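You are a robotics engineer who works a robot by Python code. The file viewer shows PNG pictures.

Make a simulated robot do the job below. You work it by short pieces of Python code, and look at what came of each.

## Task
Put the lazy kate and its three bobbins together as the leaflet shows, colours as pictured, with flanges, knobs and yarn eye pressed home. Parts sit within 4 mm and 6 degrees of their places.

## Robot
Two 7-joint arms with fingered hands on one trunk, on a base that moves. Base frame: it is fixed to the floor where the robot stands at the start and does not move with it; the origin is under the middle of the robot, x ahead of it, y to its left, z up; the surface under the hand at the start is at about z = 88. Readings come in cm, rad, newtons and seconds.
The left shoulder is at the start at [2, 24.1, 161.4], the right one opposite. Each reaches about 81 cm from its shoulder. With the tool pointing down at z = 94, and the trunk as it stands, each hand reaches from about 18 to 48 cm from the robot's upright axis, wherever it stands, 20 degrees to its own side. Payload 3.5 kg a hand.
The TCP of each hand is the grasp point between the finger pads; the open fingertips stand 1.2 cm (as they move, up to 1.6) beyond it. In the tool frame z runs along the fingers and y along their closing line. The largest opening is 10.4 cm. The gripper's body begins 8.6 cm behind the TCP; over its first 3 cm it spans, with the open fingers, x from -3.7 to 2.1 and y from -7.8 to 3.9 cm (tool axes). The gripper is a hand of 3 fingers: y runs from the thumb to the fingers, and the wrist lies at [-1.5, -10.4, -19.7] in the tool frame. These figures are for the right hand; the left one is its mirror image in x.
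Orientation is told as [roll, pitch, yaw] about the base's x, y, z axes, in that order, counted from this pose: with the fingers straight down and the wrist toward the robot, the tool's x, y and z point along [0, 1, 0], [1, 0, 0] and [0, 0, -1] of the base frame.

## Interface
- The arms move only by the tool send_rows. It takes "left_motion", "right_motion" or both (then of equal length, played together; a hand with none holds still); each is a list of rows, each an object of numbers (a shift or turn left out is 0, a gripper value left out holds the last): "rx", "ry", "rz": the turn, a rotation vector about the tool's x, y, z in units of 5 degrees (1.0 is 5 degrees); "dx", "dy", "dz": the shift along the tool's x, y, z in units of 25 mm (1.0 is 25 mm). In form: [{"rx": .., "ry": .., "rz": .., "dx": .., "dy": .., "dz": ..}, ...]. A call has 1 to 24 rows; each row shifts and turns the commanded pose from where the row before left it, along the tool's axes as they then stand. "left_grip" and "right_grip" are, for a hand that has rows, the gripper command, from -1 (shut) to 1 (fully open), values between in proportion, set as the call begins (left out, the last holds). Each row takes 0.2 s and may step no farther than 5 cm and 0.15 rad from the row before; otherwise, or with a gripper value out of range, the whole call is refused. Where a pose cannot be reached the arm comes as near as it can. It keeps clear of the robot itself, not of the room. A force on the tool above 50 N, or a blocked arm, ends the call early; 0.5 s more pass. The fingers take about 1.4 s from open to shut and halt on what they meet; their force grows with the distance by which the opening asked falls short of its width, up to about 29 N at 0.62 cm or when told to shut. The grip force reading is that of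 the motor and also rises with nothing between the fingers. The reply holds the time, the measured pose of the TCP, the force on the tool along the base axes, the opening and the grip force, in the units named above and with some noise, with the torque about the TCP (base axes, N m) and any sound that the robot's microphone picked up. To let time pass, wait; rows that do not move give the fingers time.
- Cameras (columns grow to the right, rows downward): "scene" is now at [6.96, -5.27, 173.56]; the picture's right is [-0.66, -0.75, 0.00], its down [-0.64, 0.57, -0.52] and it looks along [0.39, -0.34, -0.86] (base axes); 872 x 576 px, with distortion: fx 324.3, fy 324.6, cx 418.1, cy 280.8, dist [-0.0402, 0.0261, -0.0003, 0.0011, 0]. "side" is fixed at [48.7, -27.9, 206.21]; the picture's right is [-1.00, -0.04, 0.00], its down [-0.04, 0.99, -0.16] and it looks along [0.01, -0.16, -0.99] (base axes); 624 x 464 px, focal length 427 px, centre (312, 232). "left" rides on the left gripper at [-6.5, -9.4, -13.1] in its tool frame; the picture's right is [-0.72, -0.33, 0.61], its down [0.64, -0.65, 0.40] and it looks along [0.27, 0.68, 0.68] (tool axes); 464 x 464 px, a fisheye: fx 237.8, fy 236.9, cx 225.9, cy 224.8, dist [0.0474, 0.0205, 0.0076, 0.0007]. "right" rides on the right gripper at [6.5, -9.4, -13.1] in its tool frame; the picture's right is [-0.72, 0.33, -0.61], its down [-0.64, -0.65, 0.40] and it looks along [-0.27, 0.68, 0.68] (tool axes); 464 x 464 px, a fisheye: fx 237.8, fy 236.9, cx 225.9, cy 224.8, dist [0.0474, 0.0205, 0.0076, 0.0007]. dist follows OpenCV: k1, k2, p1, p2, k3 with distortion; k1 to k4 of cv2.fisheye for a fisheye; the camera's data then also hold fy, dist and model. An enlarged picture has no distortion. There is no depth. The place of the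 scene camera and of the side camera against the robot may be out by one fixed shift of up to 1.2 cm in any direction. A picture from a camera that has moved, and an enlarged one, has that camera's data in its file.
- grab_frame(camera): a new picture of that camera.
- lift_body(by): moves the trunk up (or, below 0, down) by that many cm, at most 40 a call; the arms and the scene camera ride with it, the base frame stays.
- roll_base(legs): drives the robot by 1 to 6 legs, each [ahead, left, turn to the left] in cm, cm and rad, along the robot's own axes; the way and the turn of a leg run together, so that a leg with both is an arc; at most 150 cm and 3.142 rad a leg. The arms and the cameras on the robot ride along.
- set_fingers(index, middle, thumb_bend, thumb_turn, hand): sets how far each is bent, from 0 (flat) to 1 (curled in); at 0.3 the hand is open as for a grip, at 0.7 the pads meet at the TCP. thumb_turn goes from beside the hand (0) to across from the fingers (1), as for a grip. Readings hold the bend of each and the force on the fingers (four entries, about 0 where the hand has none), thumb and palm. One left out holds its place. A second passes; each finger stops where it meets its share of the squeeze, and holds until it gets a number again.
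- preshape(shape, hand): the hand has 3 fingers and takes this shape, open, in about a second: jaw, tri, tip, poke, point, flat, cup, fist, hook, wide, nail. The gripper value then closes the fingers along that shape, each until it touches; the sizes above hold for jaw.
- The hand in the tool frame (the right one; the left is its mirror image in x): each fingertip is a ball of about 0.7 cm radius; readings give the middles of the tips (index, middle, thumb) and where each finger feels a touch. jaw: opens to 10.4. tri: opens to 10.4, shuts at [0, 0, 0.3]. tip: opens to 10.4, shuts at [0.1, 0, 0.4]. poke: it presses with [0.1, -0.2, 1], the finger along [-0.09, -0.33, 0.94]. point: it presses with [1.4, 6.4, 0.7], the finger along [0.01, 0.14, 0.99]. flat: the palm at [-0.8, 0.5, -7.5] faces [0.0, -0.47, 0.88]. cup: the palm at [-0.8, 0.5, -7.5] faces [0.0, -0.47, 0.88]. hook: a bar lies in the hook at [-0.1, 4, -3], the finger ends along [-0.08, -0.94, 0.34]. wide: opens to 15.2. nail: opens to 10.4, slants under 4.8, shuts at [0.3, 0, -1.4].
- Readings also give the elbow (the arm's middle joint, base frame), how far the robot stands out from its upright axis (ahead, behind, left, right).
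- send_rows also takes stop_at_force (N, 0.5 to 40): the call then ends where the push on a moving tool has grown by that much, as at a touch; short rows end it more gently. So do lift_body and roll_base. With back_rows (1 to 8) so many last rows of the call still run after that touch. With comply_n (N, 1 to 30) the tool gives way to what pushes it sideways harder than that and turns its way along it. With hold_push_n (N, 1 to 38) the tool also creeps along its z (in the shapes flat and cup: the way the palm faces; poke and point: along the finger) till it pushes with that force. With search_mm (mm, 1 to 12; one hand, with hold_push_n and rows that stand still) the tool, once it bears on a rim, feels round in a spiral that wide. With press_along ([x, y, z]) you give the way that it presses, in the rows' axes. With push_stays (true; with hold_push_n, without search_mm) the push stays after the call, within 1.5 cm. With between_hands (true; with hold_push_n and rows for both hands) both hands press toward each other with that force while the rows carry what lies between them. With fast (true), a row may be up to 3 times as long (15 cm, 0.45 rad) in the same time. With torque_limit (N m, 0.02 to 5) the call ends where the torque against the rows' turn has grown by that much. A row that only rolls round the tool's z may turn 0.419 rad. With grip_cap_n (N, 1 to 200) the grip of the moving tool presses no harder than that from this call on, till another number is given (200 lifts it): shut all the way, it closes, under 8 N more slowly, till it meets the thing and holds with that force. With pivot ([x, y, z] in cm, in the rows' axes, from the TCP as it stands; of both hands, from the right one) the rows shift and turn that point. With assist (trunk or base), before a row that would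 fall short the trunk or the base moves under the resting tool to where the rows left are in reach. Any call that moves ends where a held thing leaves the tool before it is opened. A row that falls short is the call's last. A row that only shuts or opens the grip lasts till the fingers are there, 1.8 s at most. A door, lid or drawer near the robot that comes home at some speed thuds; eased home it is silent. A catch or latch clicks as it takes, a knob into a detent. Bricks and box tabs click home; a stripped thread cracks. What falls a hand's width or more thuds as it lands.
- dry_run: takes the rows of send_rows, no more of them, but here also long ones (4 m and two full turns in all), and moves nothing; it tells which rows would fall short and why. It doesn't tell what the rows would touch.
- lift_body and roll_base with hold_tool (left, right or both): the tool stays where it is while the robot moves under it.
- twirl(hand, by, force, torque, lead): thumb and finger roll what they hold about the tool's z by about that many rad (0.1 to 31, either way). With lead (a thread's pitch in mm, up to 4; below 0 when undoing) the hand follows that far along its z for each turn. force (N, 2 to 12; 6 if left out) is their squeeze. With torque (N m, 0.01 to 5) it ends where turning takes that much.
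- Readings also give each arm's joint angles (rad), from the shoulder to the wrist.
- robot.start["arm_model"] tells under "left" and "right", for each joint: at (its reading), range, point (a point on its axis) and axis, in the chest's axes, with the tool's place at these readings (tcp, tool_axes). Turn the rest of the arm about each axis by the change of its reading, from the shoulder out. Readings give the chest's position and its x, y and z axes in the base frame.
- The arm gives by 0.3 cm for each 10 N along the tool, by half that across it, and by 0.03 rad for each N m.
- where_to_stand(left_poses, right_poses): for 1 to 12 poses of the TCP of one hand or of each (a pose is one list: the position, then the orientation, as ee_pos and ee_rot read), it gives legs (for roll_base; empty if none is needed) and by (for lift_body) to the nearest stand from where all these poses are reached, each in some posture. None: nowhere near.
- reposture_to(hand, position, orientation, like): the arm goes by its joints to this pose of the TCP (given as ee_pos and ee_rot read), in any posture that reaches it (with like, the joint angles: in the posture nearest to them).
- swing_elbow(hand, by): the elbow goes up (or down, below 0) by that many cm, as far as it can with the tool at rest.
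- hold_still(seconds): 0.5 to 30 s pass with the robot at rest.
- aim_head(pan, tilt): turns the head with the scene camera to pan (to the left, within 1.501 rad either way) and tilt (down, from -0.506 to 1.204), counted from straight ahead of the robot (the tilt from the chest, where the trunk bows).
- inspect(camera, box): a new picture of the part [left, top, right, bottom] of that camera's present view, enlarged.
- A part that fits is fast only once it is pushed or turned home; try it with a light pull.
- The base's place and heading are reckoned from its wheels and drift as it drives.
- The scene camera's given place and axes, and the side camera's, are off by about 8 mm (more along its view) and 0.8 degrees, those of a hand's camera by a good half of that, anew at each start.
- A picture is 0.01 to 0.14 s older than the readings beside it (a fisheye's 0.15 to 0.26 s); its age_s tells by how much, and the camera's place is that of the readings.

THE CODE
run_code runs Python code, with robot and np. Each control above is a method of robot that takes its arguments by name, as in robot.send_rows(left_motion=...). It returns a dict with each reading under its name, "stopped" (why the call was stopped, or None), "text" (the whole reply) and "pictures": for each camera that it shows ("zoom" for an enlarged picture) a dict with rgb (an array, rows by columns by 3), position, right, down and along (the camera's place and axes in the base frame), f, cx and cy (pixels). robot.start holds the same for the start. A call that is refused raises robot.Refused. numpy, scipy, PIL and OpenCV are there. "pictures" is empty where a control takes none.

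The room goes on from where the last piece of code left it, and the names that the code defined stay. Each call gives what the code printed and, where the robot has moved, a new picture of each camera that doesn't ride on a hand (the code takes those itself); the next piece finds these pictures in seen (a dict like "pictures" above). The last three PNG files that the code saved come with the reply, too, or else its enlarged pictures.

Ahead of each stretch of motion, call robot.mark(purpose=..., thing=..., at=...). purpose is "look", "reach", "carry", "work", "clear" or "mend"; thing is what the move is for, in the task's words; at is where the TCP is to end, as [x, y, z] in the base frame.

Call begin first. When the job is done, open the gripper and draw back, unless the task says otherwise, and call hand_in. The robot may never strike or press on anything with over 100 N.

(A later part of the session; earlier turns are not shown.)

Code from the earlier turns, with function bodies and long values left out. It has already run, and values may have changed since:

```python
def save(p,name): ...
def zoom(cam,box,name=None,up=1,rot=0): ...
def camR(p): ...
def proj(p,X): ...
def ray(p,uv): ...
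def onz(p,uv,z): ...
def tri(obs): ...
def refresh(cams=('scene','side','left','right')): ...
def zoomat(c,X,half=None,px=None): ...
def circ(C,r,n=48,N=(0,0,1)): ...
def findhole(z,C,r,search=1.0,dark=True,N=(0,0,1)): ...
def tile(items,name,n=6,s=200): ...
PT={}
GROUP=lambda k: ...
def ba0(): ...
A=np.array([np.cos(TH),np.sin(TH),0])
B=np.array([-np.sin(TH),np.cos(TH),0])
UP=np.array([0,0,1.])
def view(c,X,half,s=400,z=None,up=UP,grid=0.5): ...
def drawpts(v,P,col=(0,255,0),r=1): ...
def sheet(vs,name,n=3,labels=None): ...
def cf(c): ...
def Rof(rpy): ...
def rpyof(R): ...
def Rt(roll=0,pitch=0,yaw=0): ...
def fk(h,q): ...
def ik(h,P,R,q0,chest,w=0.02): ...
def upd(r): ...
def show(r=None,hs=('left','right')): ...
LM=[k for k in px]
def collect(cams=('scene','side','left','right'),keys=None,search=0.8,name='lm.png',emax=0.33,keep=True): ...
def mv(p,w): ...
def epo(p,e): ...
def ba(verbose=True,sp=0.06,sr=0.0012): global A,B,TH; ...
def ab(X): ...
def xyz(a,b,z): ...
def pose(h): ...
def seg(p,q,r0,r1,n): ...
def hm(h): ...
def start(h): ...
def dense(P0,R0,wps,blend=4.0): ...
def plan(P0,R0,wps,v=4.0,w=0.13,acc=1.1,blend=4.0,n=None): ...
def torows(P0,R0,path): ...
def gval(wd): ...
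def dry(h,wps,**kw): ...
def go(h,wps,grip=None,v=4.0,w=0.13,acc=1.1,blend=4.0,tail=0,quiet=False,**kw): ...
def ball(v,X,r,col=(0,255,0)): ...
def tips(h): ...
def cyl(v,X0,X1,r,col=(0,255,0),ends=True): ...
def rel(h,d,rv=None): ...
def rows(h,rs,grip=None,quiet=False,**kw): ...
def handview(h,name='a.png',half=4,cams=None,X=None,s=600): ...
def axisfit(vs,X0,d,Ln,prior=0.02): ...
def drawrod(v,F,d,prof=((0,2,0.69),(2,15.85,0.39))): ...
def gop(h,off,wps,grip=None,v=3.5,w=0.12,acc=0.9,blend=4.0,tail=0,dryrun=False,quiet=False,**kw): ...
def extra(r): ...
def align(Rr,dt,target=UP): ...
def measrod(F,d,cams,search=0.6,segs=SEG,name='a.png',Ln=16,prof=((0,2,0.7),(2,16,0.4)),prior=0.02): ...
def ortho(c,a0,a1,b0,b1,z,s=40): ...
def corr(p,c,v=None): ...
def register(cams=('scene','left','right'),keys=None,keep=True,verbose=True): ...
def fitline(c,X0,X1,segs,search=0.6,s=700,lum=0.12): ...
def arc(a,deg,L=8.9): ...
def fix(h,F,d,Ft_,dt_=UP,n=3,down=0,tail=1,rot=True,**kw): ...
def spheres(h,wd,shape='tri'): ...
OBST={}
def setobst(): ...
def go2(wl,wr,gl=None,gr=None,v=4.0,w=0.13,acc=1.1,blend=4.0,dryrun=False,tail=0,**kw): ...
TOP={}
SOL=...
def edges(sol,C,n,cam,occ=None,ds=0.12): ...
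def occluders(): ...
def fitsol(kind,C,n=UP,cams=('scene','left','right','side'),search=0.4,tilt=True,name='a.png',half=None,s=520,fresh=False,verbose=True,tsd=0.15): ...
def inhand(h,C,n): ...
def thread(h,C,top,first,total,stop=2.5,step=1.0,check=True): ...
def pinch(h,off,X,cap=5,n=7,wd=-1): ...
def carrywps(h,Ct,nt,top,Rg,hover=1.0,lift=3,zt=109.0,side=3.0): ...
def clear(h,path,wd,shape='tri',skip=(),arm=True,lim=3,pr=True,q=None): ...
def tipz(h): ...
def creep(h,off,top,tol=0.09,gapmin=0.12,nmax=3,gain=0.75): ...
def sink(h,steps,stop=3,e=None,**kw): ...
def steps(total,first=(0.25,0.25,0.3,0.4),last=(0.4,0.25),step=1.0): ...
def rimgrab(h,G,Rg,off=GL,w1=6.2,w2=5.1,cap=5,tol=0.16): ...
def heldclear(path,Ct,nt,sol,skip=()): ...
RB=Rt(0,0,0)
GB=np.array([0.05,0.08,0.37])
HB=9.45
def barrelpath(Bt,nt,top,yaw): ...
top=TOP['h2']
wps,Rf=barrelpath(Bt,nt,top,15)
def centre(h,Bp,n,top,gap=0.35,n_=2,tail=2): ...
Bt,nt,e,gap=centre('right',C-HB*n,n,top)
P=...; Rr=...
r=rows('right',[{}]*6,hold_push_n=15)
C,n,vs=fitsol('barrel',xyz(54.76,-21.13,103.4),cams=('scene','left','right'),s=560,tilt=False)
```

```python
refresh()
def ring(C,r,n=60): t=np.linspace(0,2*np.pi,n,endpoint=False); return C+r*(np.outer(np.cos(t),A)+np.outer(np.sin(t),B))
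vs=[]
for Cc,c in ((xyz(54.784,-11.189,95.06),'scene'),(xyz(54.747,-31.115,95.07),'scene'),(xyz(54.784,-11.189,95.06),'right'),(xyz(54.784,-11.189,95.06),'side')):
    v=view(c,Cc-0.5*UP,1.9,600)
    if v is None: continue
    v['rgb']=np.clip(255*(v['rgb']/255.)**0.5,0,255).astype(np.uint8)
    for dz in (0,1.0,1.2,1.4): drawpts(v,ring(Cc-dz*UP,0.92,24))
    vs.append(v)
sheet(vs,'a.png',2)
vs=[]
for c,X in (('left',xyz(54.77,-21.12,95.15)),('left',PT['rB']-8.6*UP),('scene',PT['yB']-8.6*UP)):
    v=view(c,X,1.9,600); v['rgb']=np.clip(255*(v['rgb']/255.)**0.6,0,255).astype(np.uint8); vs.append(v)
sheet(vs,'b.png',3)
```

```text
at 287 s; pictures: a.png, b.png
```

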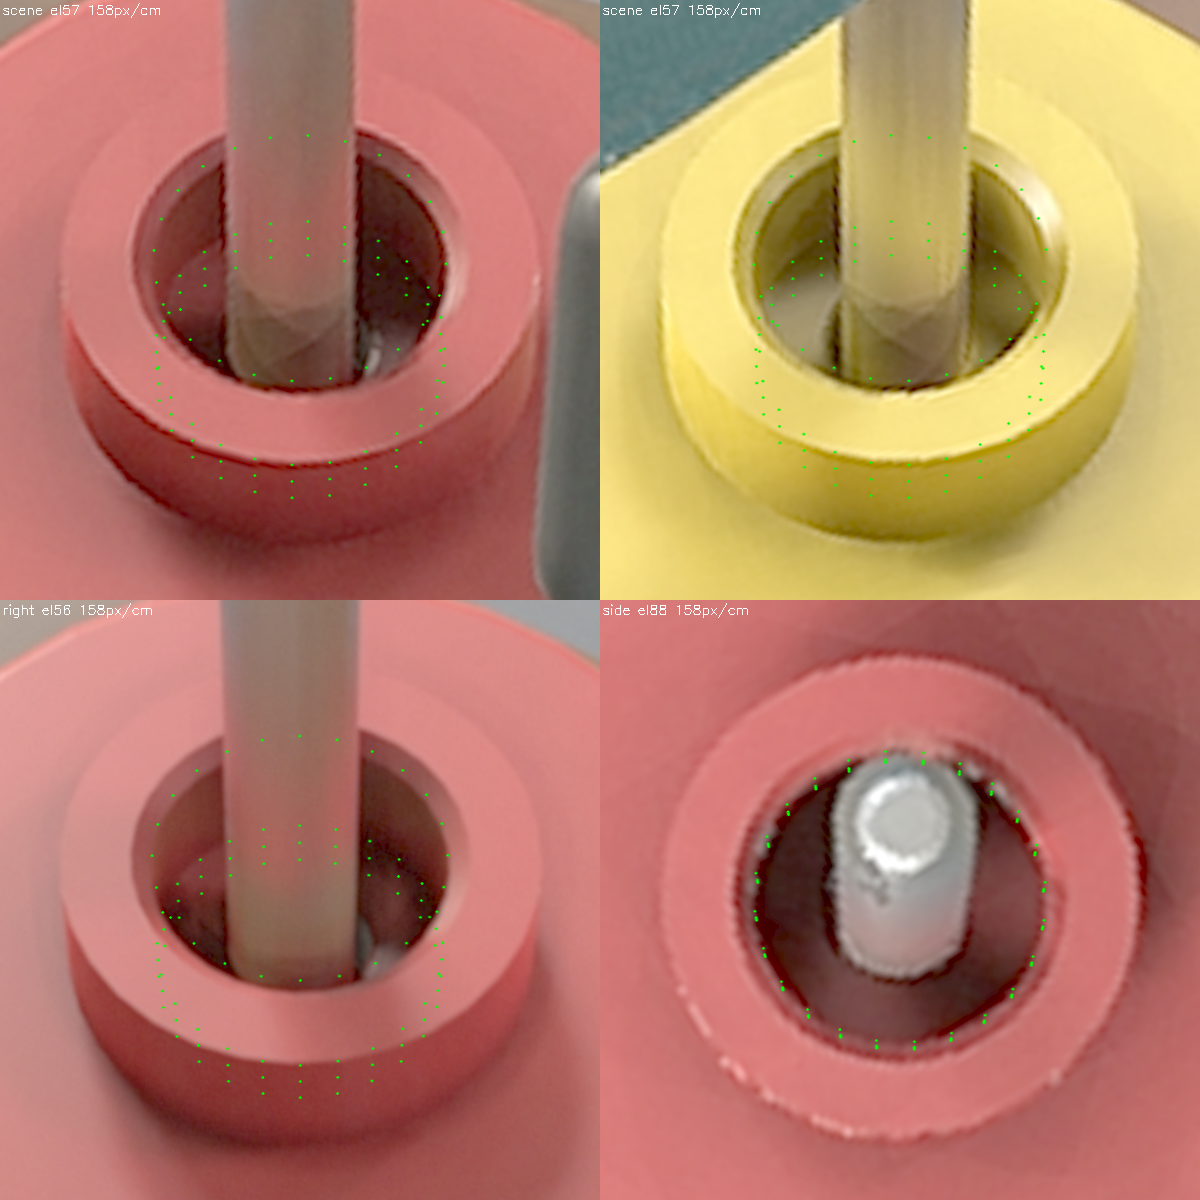

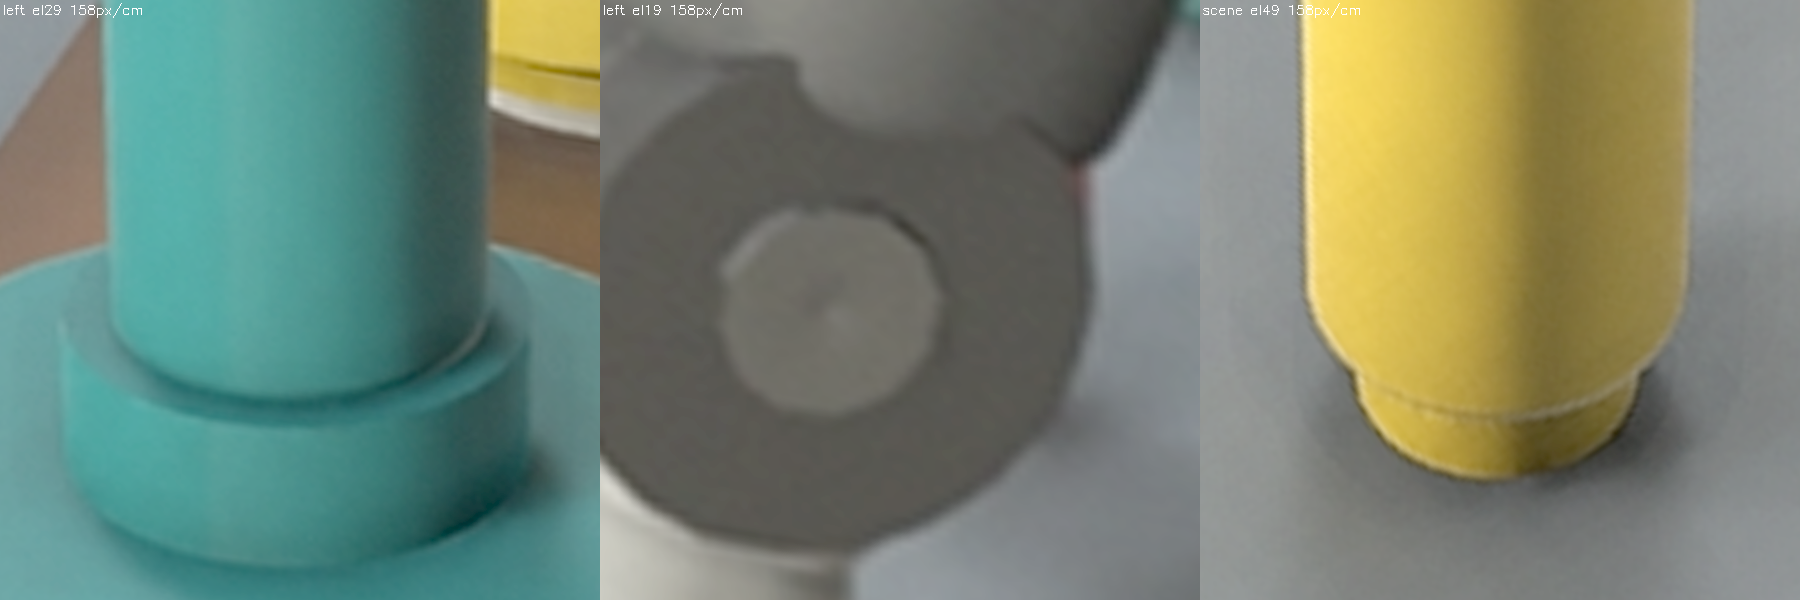

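```python
SOL['barrel']={'st':[(-0.9,0,0.74),(-8.45,-0.9,1.2),(-9.45,-8.45,0.88)],'hole':0.45}
r=rows('right',[rel('right',0.5*UP),rel('right',0.5*UP),{},{}],stop_at_force=6)
register(('scene','left','right'))
C,n,vs=fitsol('barrel',xyz(54.76,-21.13,103.9),cams=('scene','left','right'),s=560,tilt=False,name=None,search=0.5)
C1,n1,vs=fitsol('lower',xyz(54.77,-21.12,95.3),cams=('scene','left','right'),half=4,s=420,search=0.6,tilt=False)
```

```text
t 288.1 stopped: None
  right pos [ 54.752 -21.285 101.766] rpy [-0.1 -1.7 15.3] F [0.2, -0.2, -0.1] w 1.48 gf 26.2 q [1.772, 0.251, -2.046, 2.032, 0.756, -1.178, 1.813] elb [ 46. -51. 133.]
   tips [[0.9, 1.35, 0.31], [-0.93, 1.42, 0.33], [0.08, -1.44, 0.17]] ff [14.1, 12.8, 0.0, 0.0, 24.4, 0.0] tq [0.01, -0.02, -0.05]
reg ['scene:5 e0.006 s0.01', 'left:1 e0.001 s0.10', 'right:4 e0.015 s0.11']
barrel C [ 54.718 -21.172 103.552] tilt deg [0. 0.] score 0.158 [('scene', 121), ('left', 381), ('right', 343)]
lower C [ 54.727 -21.143  95.064] tilt deg [0. 0.] score 0.193 [('scene', 336), ('left', 413), ('right', 422)]
at 288 s; pictures: scene, side, a.png
```

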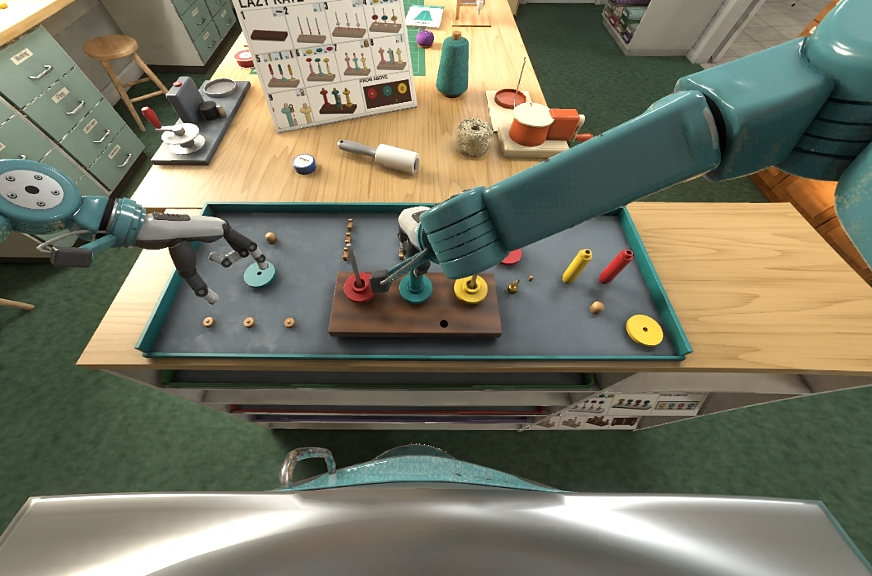

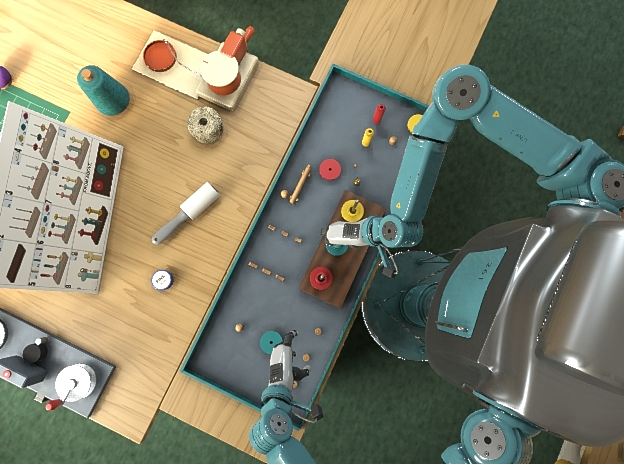

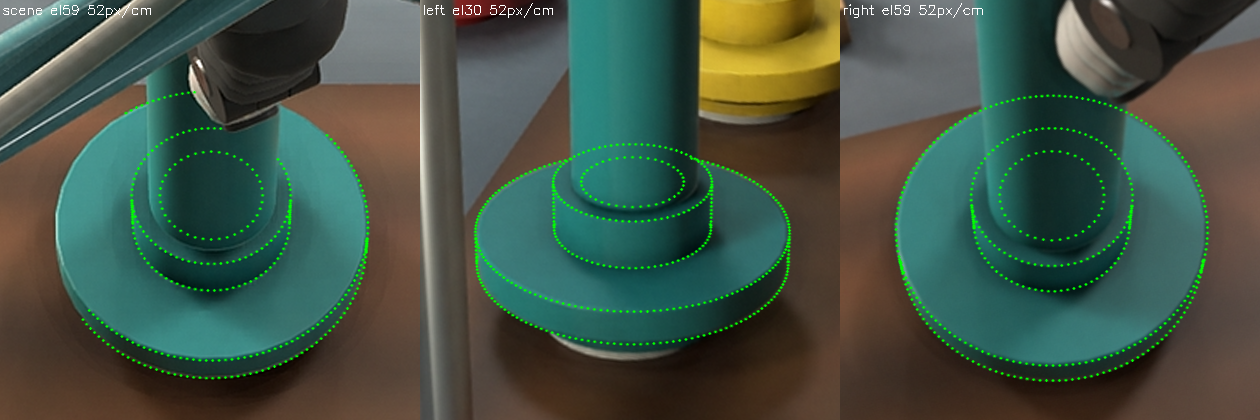

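```python
r=rows('right',[rel('right',0.3*UP),rel('right',0.3*UP),{},{}],stop_at_force=6)
register(('scene','left','right'))
C,n,vs=fitsol('barrel',xyz(54.76,-21.13,104.1),cams=('scene','left','right'),s=560,tilt=False,name=None,search=0.5)
C1,n1,vs=fitsol('lower',xyz(54.77,-21.12,95.3),cams=('scene','left','right'),half=4,s=420,search=0.6,tilt=False)
```

```text
t 289.1 stopped: None
  right pos [ 54.833 -21.348 102.356] rpy [-0.1 -1.7 15.3] F [0.4, 0.3, -0.4] w 1.48 gf 26.2 q [1.785, 0.26, -2.035, 2.039, 0.775, -1.18, 1.801] elb [ 46. -51. 134.]
   tips [[0.9, 1.35, 0.31], [-0.93, 1.42, 0.33], [-0.08, -1.51, 0.15]] ff [15.7, 14.0, 0.1, 0.1, 24.2, 0.1] tq [0.01, -0.01, 0.01]
reg ['scene:5 e0.005 s0.00', 'left:1 e0.001 s0.10', 'right:4 e0.005 s0.15']
barrel C [ 54.787 -21.246 104.231] tilt deg [0. 0.] score 0.161 [('scene', 123), ('left', 382), ('right', 339)]
lower C [ 54.734 -21.17   95.049] tilt deg [0. 0.] score 0.199 [('scene', 357), ('left', 413), ('right', 422)]
at 289 s; pictures: scene, side, a.png
```

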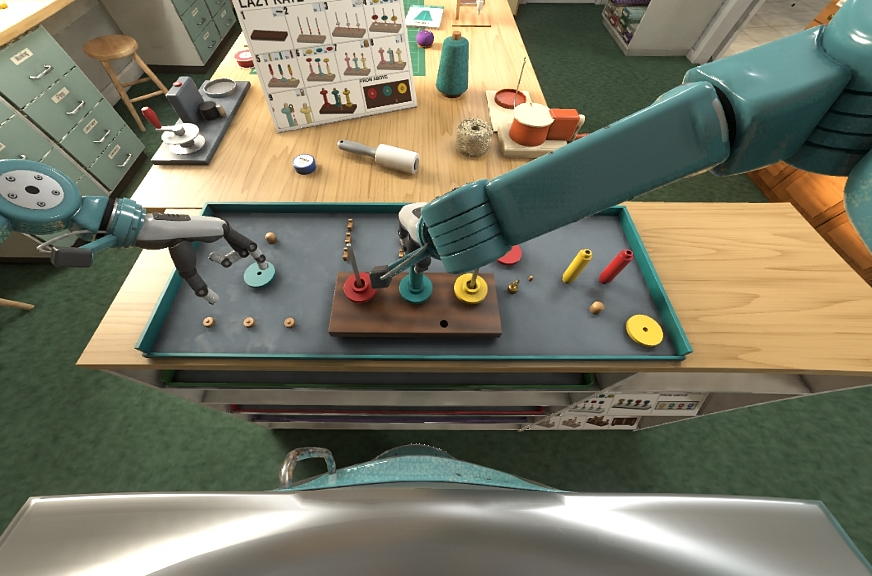

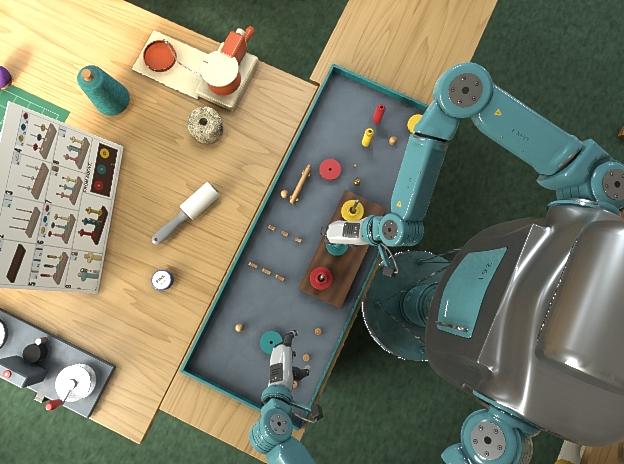

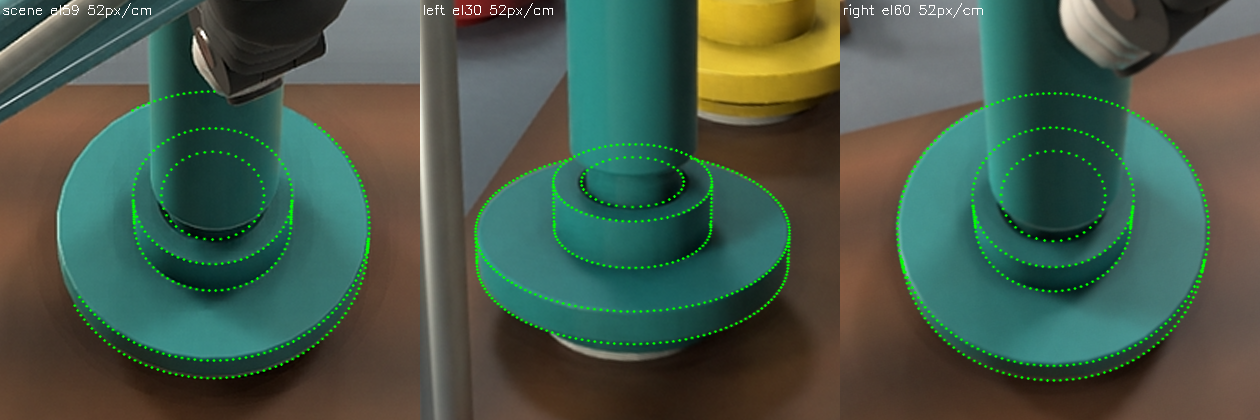

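```python
rows('right',[rel('right',-0.35*UP+0.08*B),rel('right',-0.3*UP)],grip=-1,grip_cap_n=200,stop_at_force=5)
r=rows('right',[{}]*8,hold_push_n=26)
register(('scene','left','right'))
C,n,vs=fitsol('barrel',xyz(54.76,-21.13,103.5),cams=('scene','left','right'),s=560,tilt=False,search=0.4)
print({k:v for k,v in r.items() if k not in ('pictures','text') and not k.startswith(('left','right'))})
```

```text
t 289.8 stopped: None
  right pos [ 54.957 -21.078 101.966] rpy [-0.1 -1.7 15.3] F [-0.4, -0.7, -0.7] w 1.38 gf 29.0 q [1.772, 0.251, -2.039, 2.028, 0.761, -1.18, 1.805] elb [ 47. -51. 134.]
   tips [[0.67, 1.39, 0.39], [-0.76, 1.42, 0.42], [-0.03, -1.57, 0.26]] ff [20.9, 21.0, 0.0, 0.1, 28.7, 0.0] tq [-0.02, -0.01, 0.04]
t 291.8 stopped: None
  right pos [ 54.879 -21.046  99.826] rpy [ 0.1 -2.1 15.3] F [-0.9, 1.2, 13.0] w 1.4 gf 29.3 q [1.716, 0.243, -2.058, 2.0, 0.695, -1.175, 1.822] elb [ 47. -51. 132.]
   tips [[0.82, 1.08, 0.23], [-0.96, 1.53, 0.28], [0.19, -1.2, 0.23]] ff [14.0, 16.7, 0.1, 0.0, 26.7, 0.0] tq [0.0, -0.02, 0.01]
reg ['scene:5 e0.006 s0.03', 'left:1 e0.001 s0.08', 'right:3 e0.006 s0.08']
barrel C [ 54.882 -21.122 103.544] tilt deg [0. 0.] score 0.141 [('scene', 66), ('left', 369), ('right', 297)]
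{'stopped': None, 't': 291.8, 'trunk travel left (down, up)': [-39.7, 35.7], 'robot x, y, heading': [3.2, -25.1, -0.405], 'stands out': [47.9, 24.0, 58.9, 35.5], 'chest position': [5.09, -25.98, 130.31], 'chest axes': [[0.918, -0.3918, -0.0621], [0.3925, 0.9197, 0.0], [0.0571, -0.0244, 0.9981]], 'head pan, tilt': [0.0, 1.0]}
at 292 s; pictures: scene, side, a.png
```

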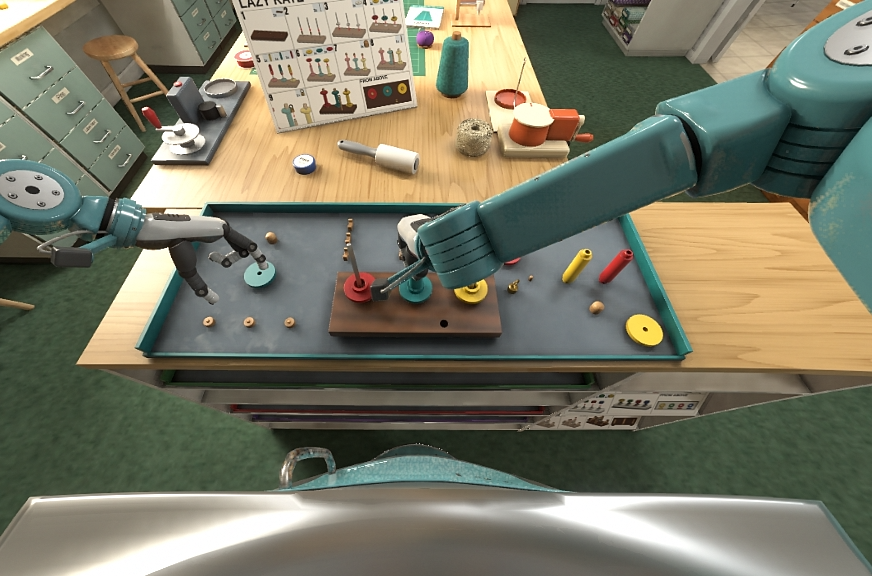

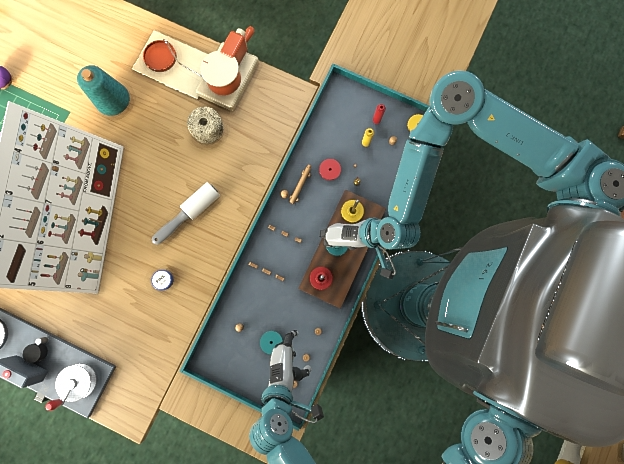

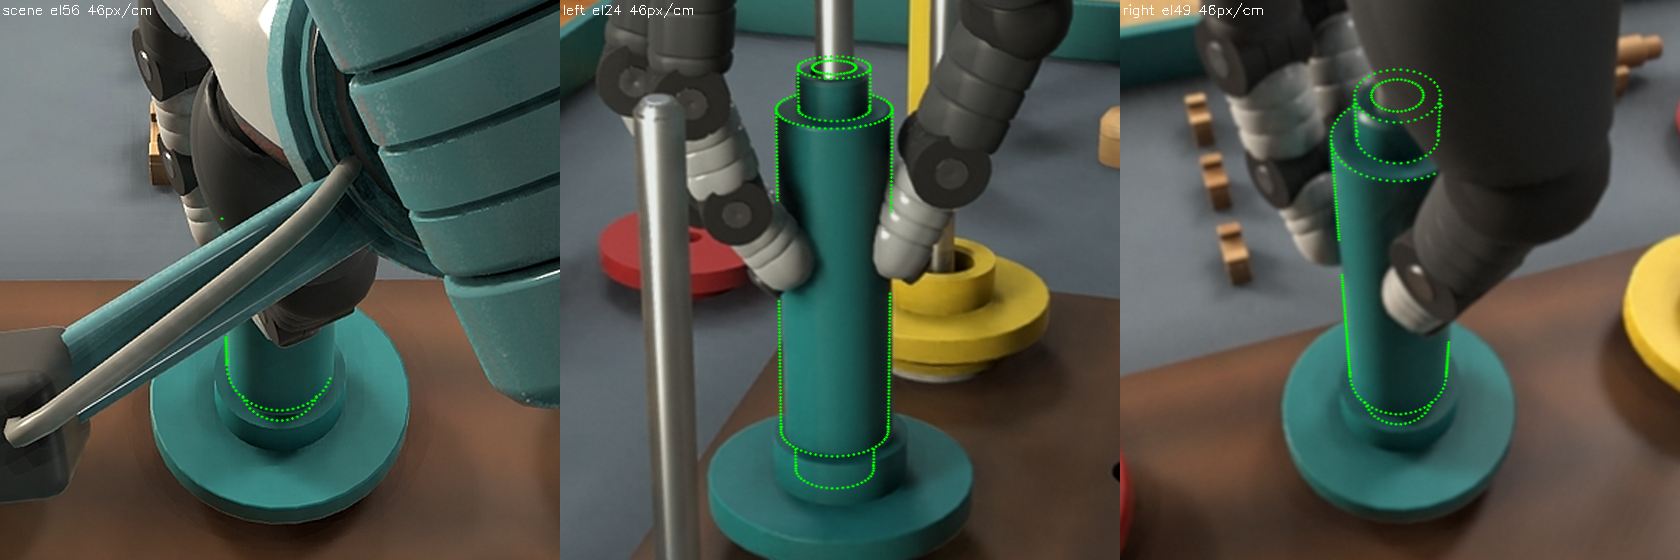

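```python
r=rows('right',[rel('right',0.7*UP),rel('right',0.7*UP),{},{}],stop_at_force=6)
register(('scene','left','right'))
C,n,vs=fitsol('barrel',xyz(54.76,-21.13,104.0),cams=('scene','left','right'),s=560,tilt=False,name=None,search=0.6)
C1,n1,vs=fitsol('lower',xyz(54.77,-21.12,95.3),cams=('scene','left','right'),half=4,s=420,search=0.6,tilt=False)
```

```text
t 292.9 stopped: None
  right pos [ 54.881 -21.23  100.776] rpy [-0.2 -1.5 15.4] F [-0.2, 0.7, 0.0] w 1.33 gf 29.0 q [1.733, 0.248, -2.042, 2.011, 0.728, -1.183, 1.801] elb [ 47. -50. 132.]
   tips [[0.82, 1.08, 0.23], [-1.05, 1.33, 0.32], [0.19, -1.2, 0.23]] ff [12.7, 13.2, 0.0, 0.1, 24.4, 0.1] tq [0.01, -0.02, 0.0]
reg ['scene:5 e0.005 s0.01', 'left:1 e0.001 s0.09', 'right:3 e0.004 s0.08']
barrel C [ 54.865 -21.311 104.256] tilt deg [0. 0.] score 0.151 [('scene', 84), ('left', 368), ('right', 302)]
lower C [ 54.722 -21.193  95.068] tilt deg [0. 0.] score 0.2 [('scene', 300), ('left', 413), ('right', 422)]
at 293 s; pictures: scene, side, a.png
```

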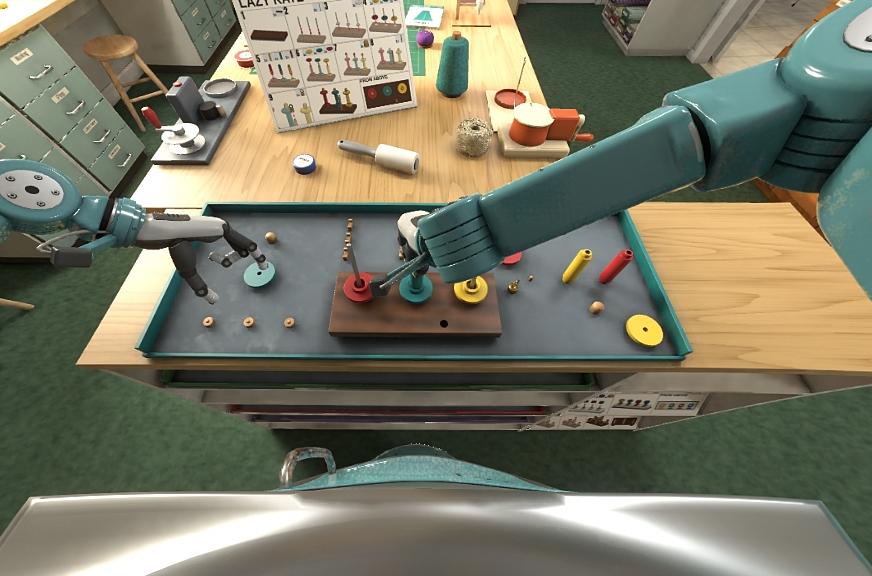

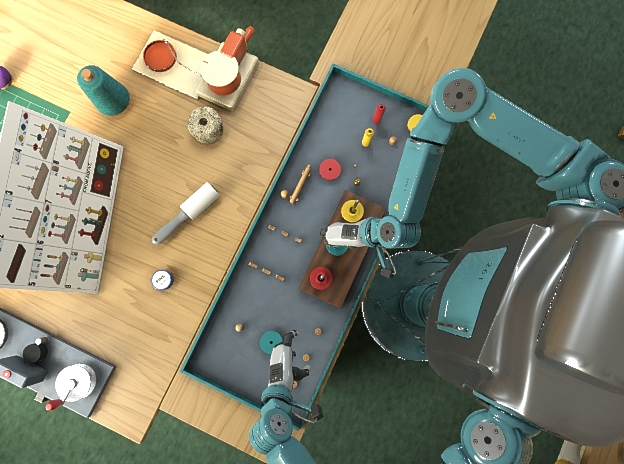

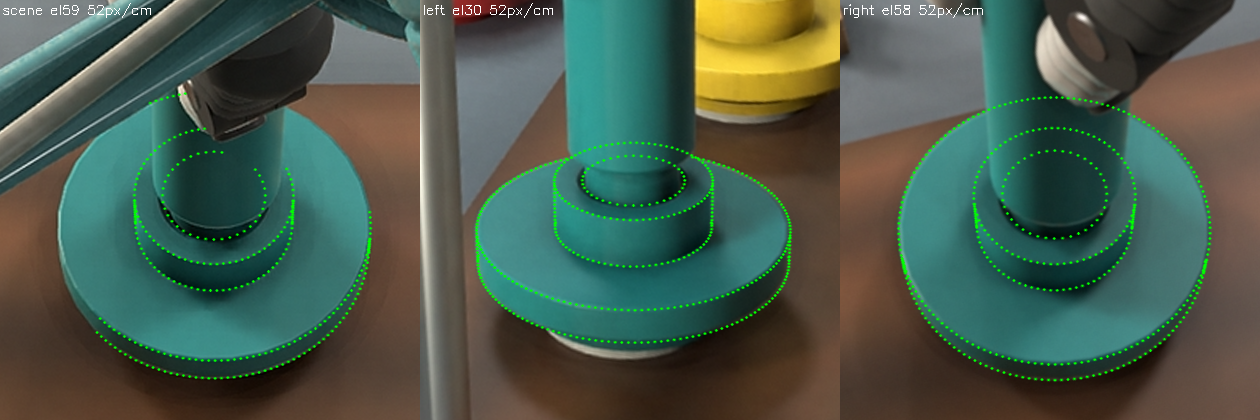

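```python
rows('right',[rel('right',-0.45*UP+0.1*B-0.08*A),rel('right',-0.3*UP),rel('right',-0.2*UP)],stop_at_force=3,quiet=True)
OBST['B2']=(54.76,-21.12,95,102.6,1.2); OBST['B2t']=(54.76,-21.12,95,103.5,0.75)
robot.mark(purpose='clear',thing='teal barrel',at=list(pose('right')[0]+9*UP))
rows('right',[{},{}],grip=gval(3.9),grip_cap_n=7.5)
P,Rr=pose('right'); G0=P+Rr@GB
G=PT['yB']-2.0*UP
wps=[(xyz(*ab(G0)[:2],109.8),Rr,3),(xyz(58.5,-38,109.8),Rt(0,0,5),6),(G+8*UP,RB,3),(G+1.6*UP,RB,0)]
path=gop('right',GB,wps,dryrun=True,acc=0.7); clear('right',path,3.8,'tri'); print([ab(p[0]).round(1).tolist() for p in path])
```

```text
>> stopped in row 3 (right hand): the force on the tool changed by as much as was asked; the commanded pose now lies on the row's line, as far along as the tool got
t 295.7 stopped: None
  right pos [ 54.855 -21.067  99.996] rpy [-0.2 -1.5 15.4] F [0.9, -0.4, -1.4] w 3.96 gf 0.0 q [1.716, 0.246, -2.049, 2.0, 0.71, -1.182, 1.805] elb [ 47. -51. 132.]
   tips [[0.94, 2.51, 0.4], [-0.83, 2.75, 0.4], [0.03, -2.77, 0.23]] ff [0.0, 0.1, 0.0, 0.0, 0.0, 0.0] tq [0.0, 0.02, 0.0]
19 rows every row is in reach
clearance {'B2': (0.59, 1, 30), 'yB': (0.74, 17, 14), 'rod2': (0.88, 0, 6), 'B2t': (1.04, 2, 30), 'rod3': (2.89, 7, 30)} ik 0.0 [1.78, 1.11, -2.2, 2.04, 0.68, -0.83, 1.37]
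[[54.9, -21.1, 100.4], [54.9, -21.1, 101.5], [54.9, -21.1, 103.2], [54.9, -21.1, 105.6], [54.9, -21.3, 108.6], [55.5, -23.9, 110.2], [56.1, -27.2, 110.2], [56.8, -30.4, 110.2], [57.5, -33.7, 110.1], [58.1, -37.0, 109.8], [58.5, -40.2, 109.2], [58.8, -43.4, 108.2], [59.0, -46.5, 107.0], [59.2, -49.5, 105.8], [59.4, -51.4, 103.7], [59.4, -51.7, 101.4], [59.4, -51.7, 99.8], [59.4, -51.7, 98.9], [59.4, -51.7, 98.6]]
at 296 s; pictures: scene, side
```

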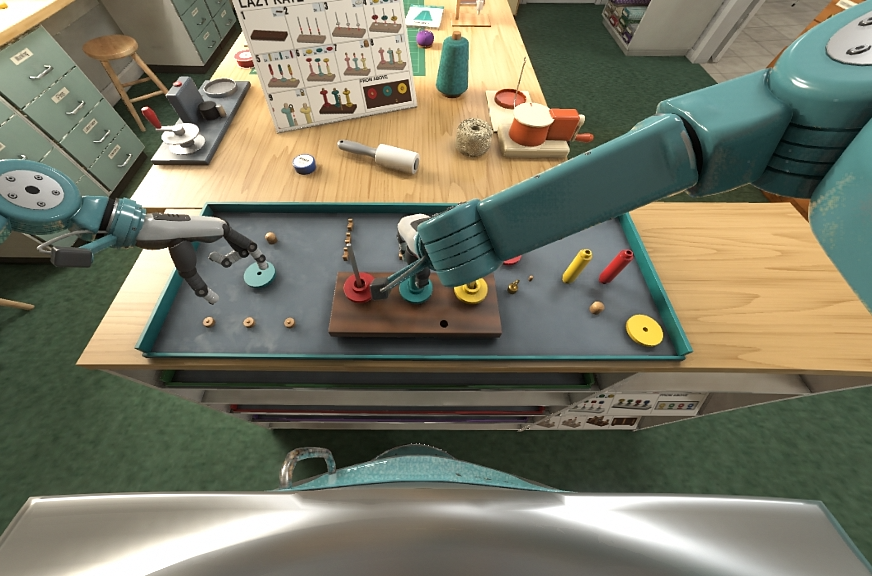

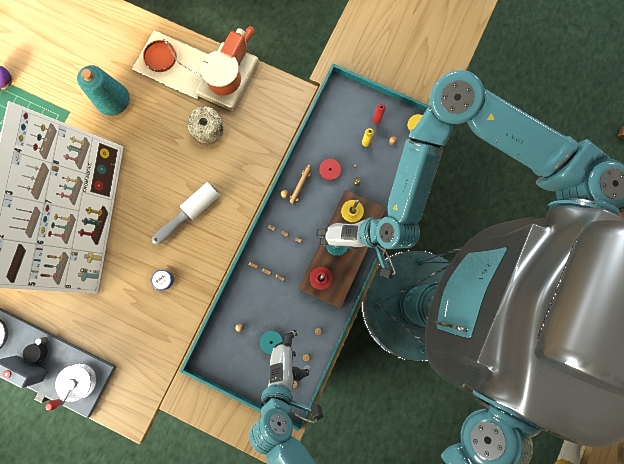

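```python
robot.mark(purpose='reach',thing='yellow barrel',at=list(G))
gop('right',GB,wps,acc=0.7,tail=2)
register(('scene','left','right')); LM.remove('yB')
C,n,vs=fitsol('barrel',PT['yB'],cams=('scene','right','side'),s=480)
C2,n2,vs=fitsol('barrel',xyz(54.76,-21.13,103.5),cams=('scene','left','side'),s=480,name='b.png')
sheet([view('scene',xyz(49.47,b_,90.0),1.6,400) for b_ in (1.89,9.4,16.9)]+[view('left',xyz(49.47,1.89,90.0),1.6,400),view('scene',xyz(59.46,-44.14,89.6),1.6,400),view('right',xyz(59.46,-44.14,89.6),1.6,400)],'c.png',3)
```

```text
21 rows; miss [-0.133 -0.18  -0.081] [-0.08  0.41  0.07]
t 300.0 stopped: None
  right pos [ 59.247 -51.877  98.546] rpy [-0.2  0.3  0.1] F [0.2, -0.1, -0.6] w 3.96 gf 0.1 q [1.758, 1.127, -2.159, 2.046, 0.686, -0.846, 1.344] elb [ 32. -72. 131.]
   tips [[0.94, 2.51, 0.4], [-0.89, 2.64, 0.43], [0.03, -2.77, 0.23]] ff [0.0, 0.0, 0.1, 0.0, 0.0, 0.0] touch None
reg ['scene:6 e0.009 s0.03', 'left:1 e0.001 s0.09', 'right:3 e0.004 s0.09']
barrel C [ 59.457 -51.627  98.736] tilt deg [-0.1 -0. ] score 0.236 [('scene', 289), ('right', 394), ('side', 406)]
barrel C [ 54.734 -21.183 103.536] tilt deg [-0.1 -0. ] score 0.184 [('scene', 404), ('left', 418), ('side', 394)]
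at 300 s; pictures: scene, side, a.png, b.png, c.png
```

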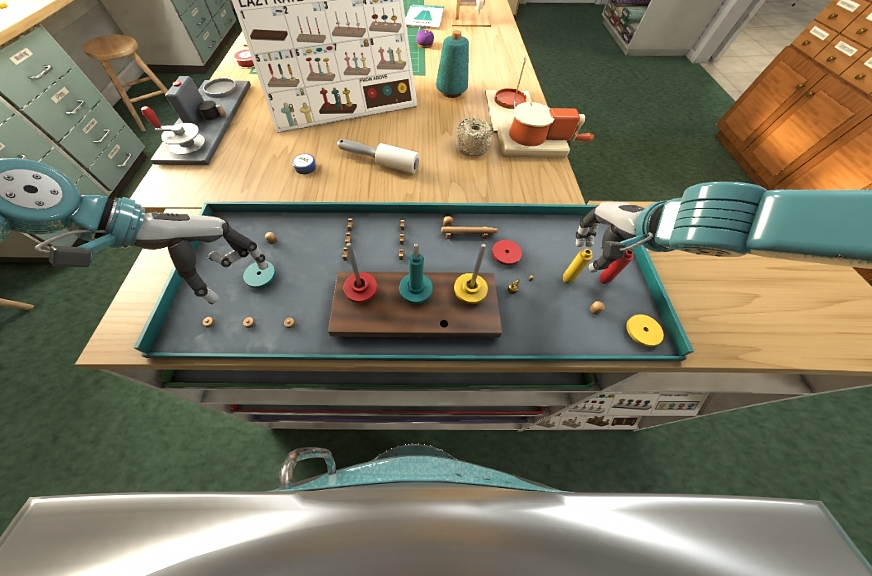

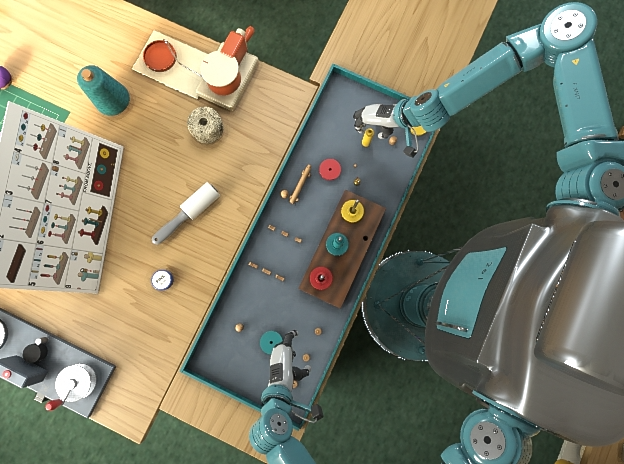

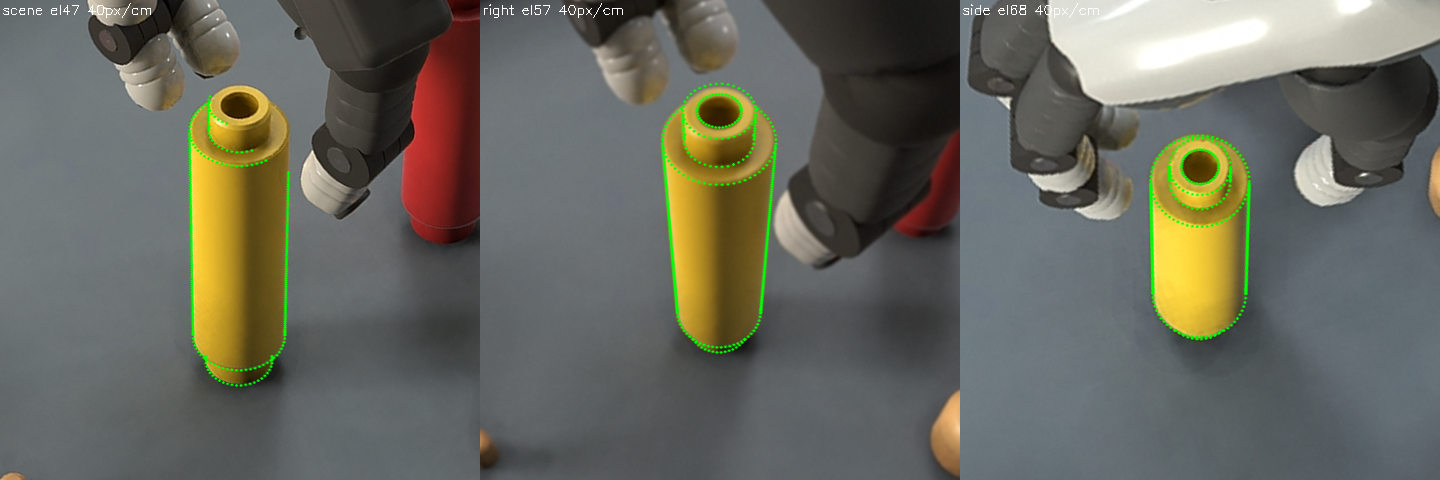

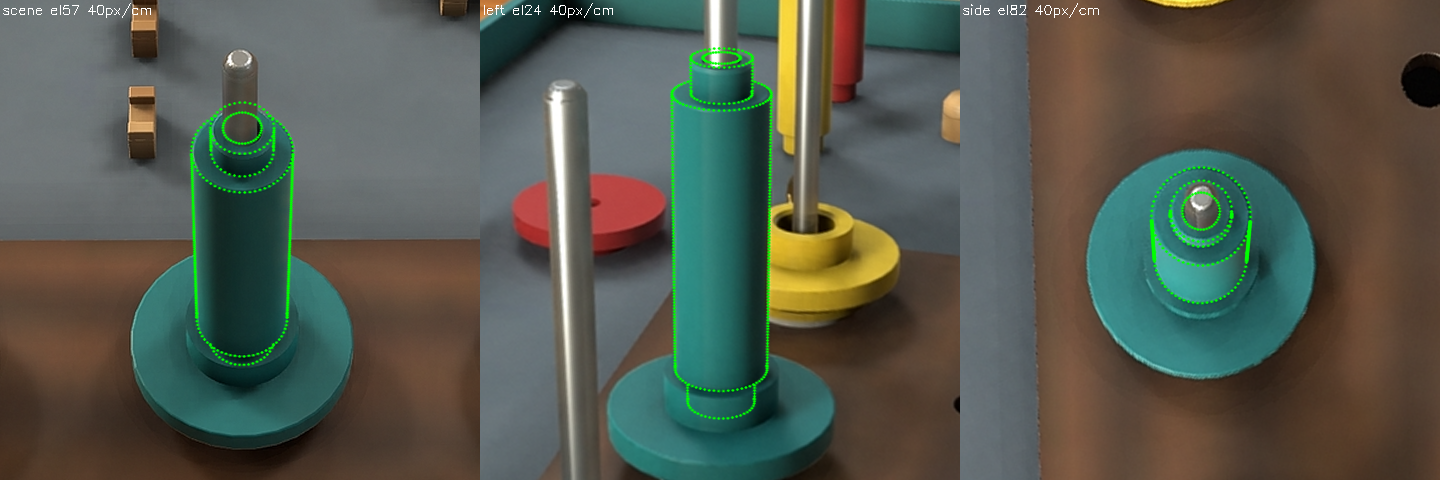

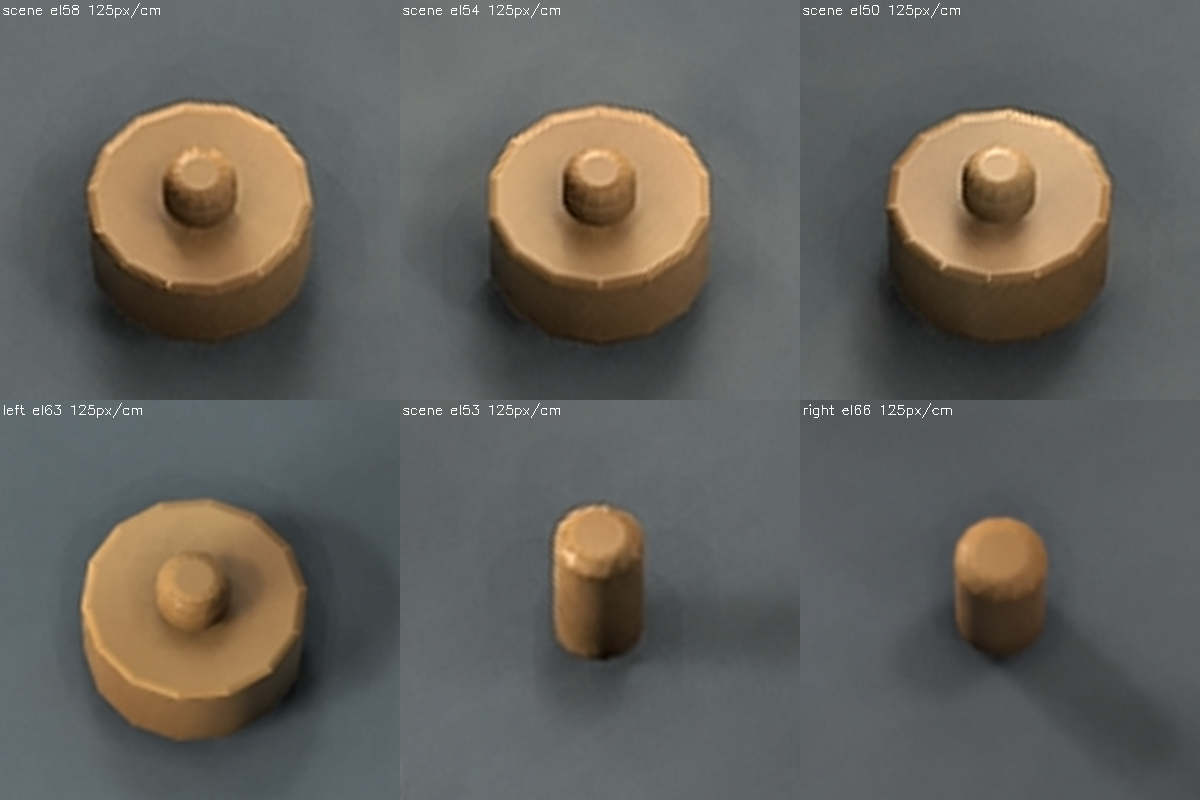

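```python
def grabbarrel(C):
    gop('right',GB,[(C-2.0*UP,RB,0)],acc=0.6,tail=1,quiet=True)
    rows('right',[{}]*5,grip=gval(1.2),grip_cap_n=7.5)
    register(('scene','right'))
    C,n,vs=fitsol('barrel',C,cams=('scene','right','side'),s=480)
    return inhand('right',C-HB*n,n)
Bt,nt=grabbarrel(C); print(Bt,nt)
OBST.pop('yB'); top=TOP['h3']
wps,Rf=barrelpath(Bt,nt,top,10)
```

```text
t 303.0 stopped: None
  right pos [ 59.151 -51.754  97.136] rpy [-0.1  0.2  0.1] F [0.3, -0.9, -0.8] w 1.68 gf 7.7 q [1.707, 1.107, -2.154, 2.021, 0.635, -0.833, 1.384] elb [ 33. -72. 130.]
   tips [[0.87, 1.28, 0.43], [-0.89, 1.33, 0.29], [-0.04, -1.64, 0.32]] ff [3.6, 2.9, 0.1, 0.1, 6.1, 0.0] tq [0.01, -0.04, -0.01]
reg ['scene:4 e0.008 s0.03', 'right:3 e0.004 s0.13']
barrel C [ 59.045 -51.665  98.816] tilt deg [-2.3  0.1] score 0.23 [('scene', 188), ('right', 338), ('side', 331)]
[0.095 0.298 7.762] [-0.001 -0.043 -0.999]
15 rows every row is in reach
clearance {} ik 0.0 [2.07, 0.63, -1.89, 2.21, 1.2, -1.23, 1.5]
held {'rod3': (0.59, 14), 'floor': (0.61, 0)}
[[59.4, -51.7, 89.8], [59.4, -51.7, 91.1], [59.4, -51.7, 93.1], [59.4, -51.7, 95.9], [59.4, -51.2, 99.3], [59.2, -49.6, 102.2], [58.9, -47.0, 104.4], [58.7, -44.0, 106.1], [58.3, -41.0, 107.7], [57.7, -37.9, 108.9], [56.6, -34.8, 109.4], [55.4, -32.4, 109.2], [54.8, -31.2, 108.1], [54.7, -31.1, 107.1], [54.7, -31.1, 106.7]]
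at 303 s; pictures: scene, side, a.png
```

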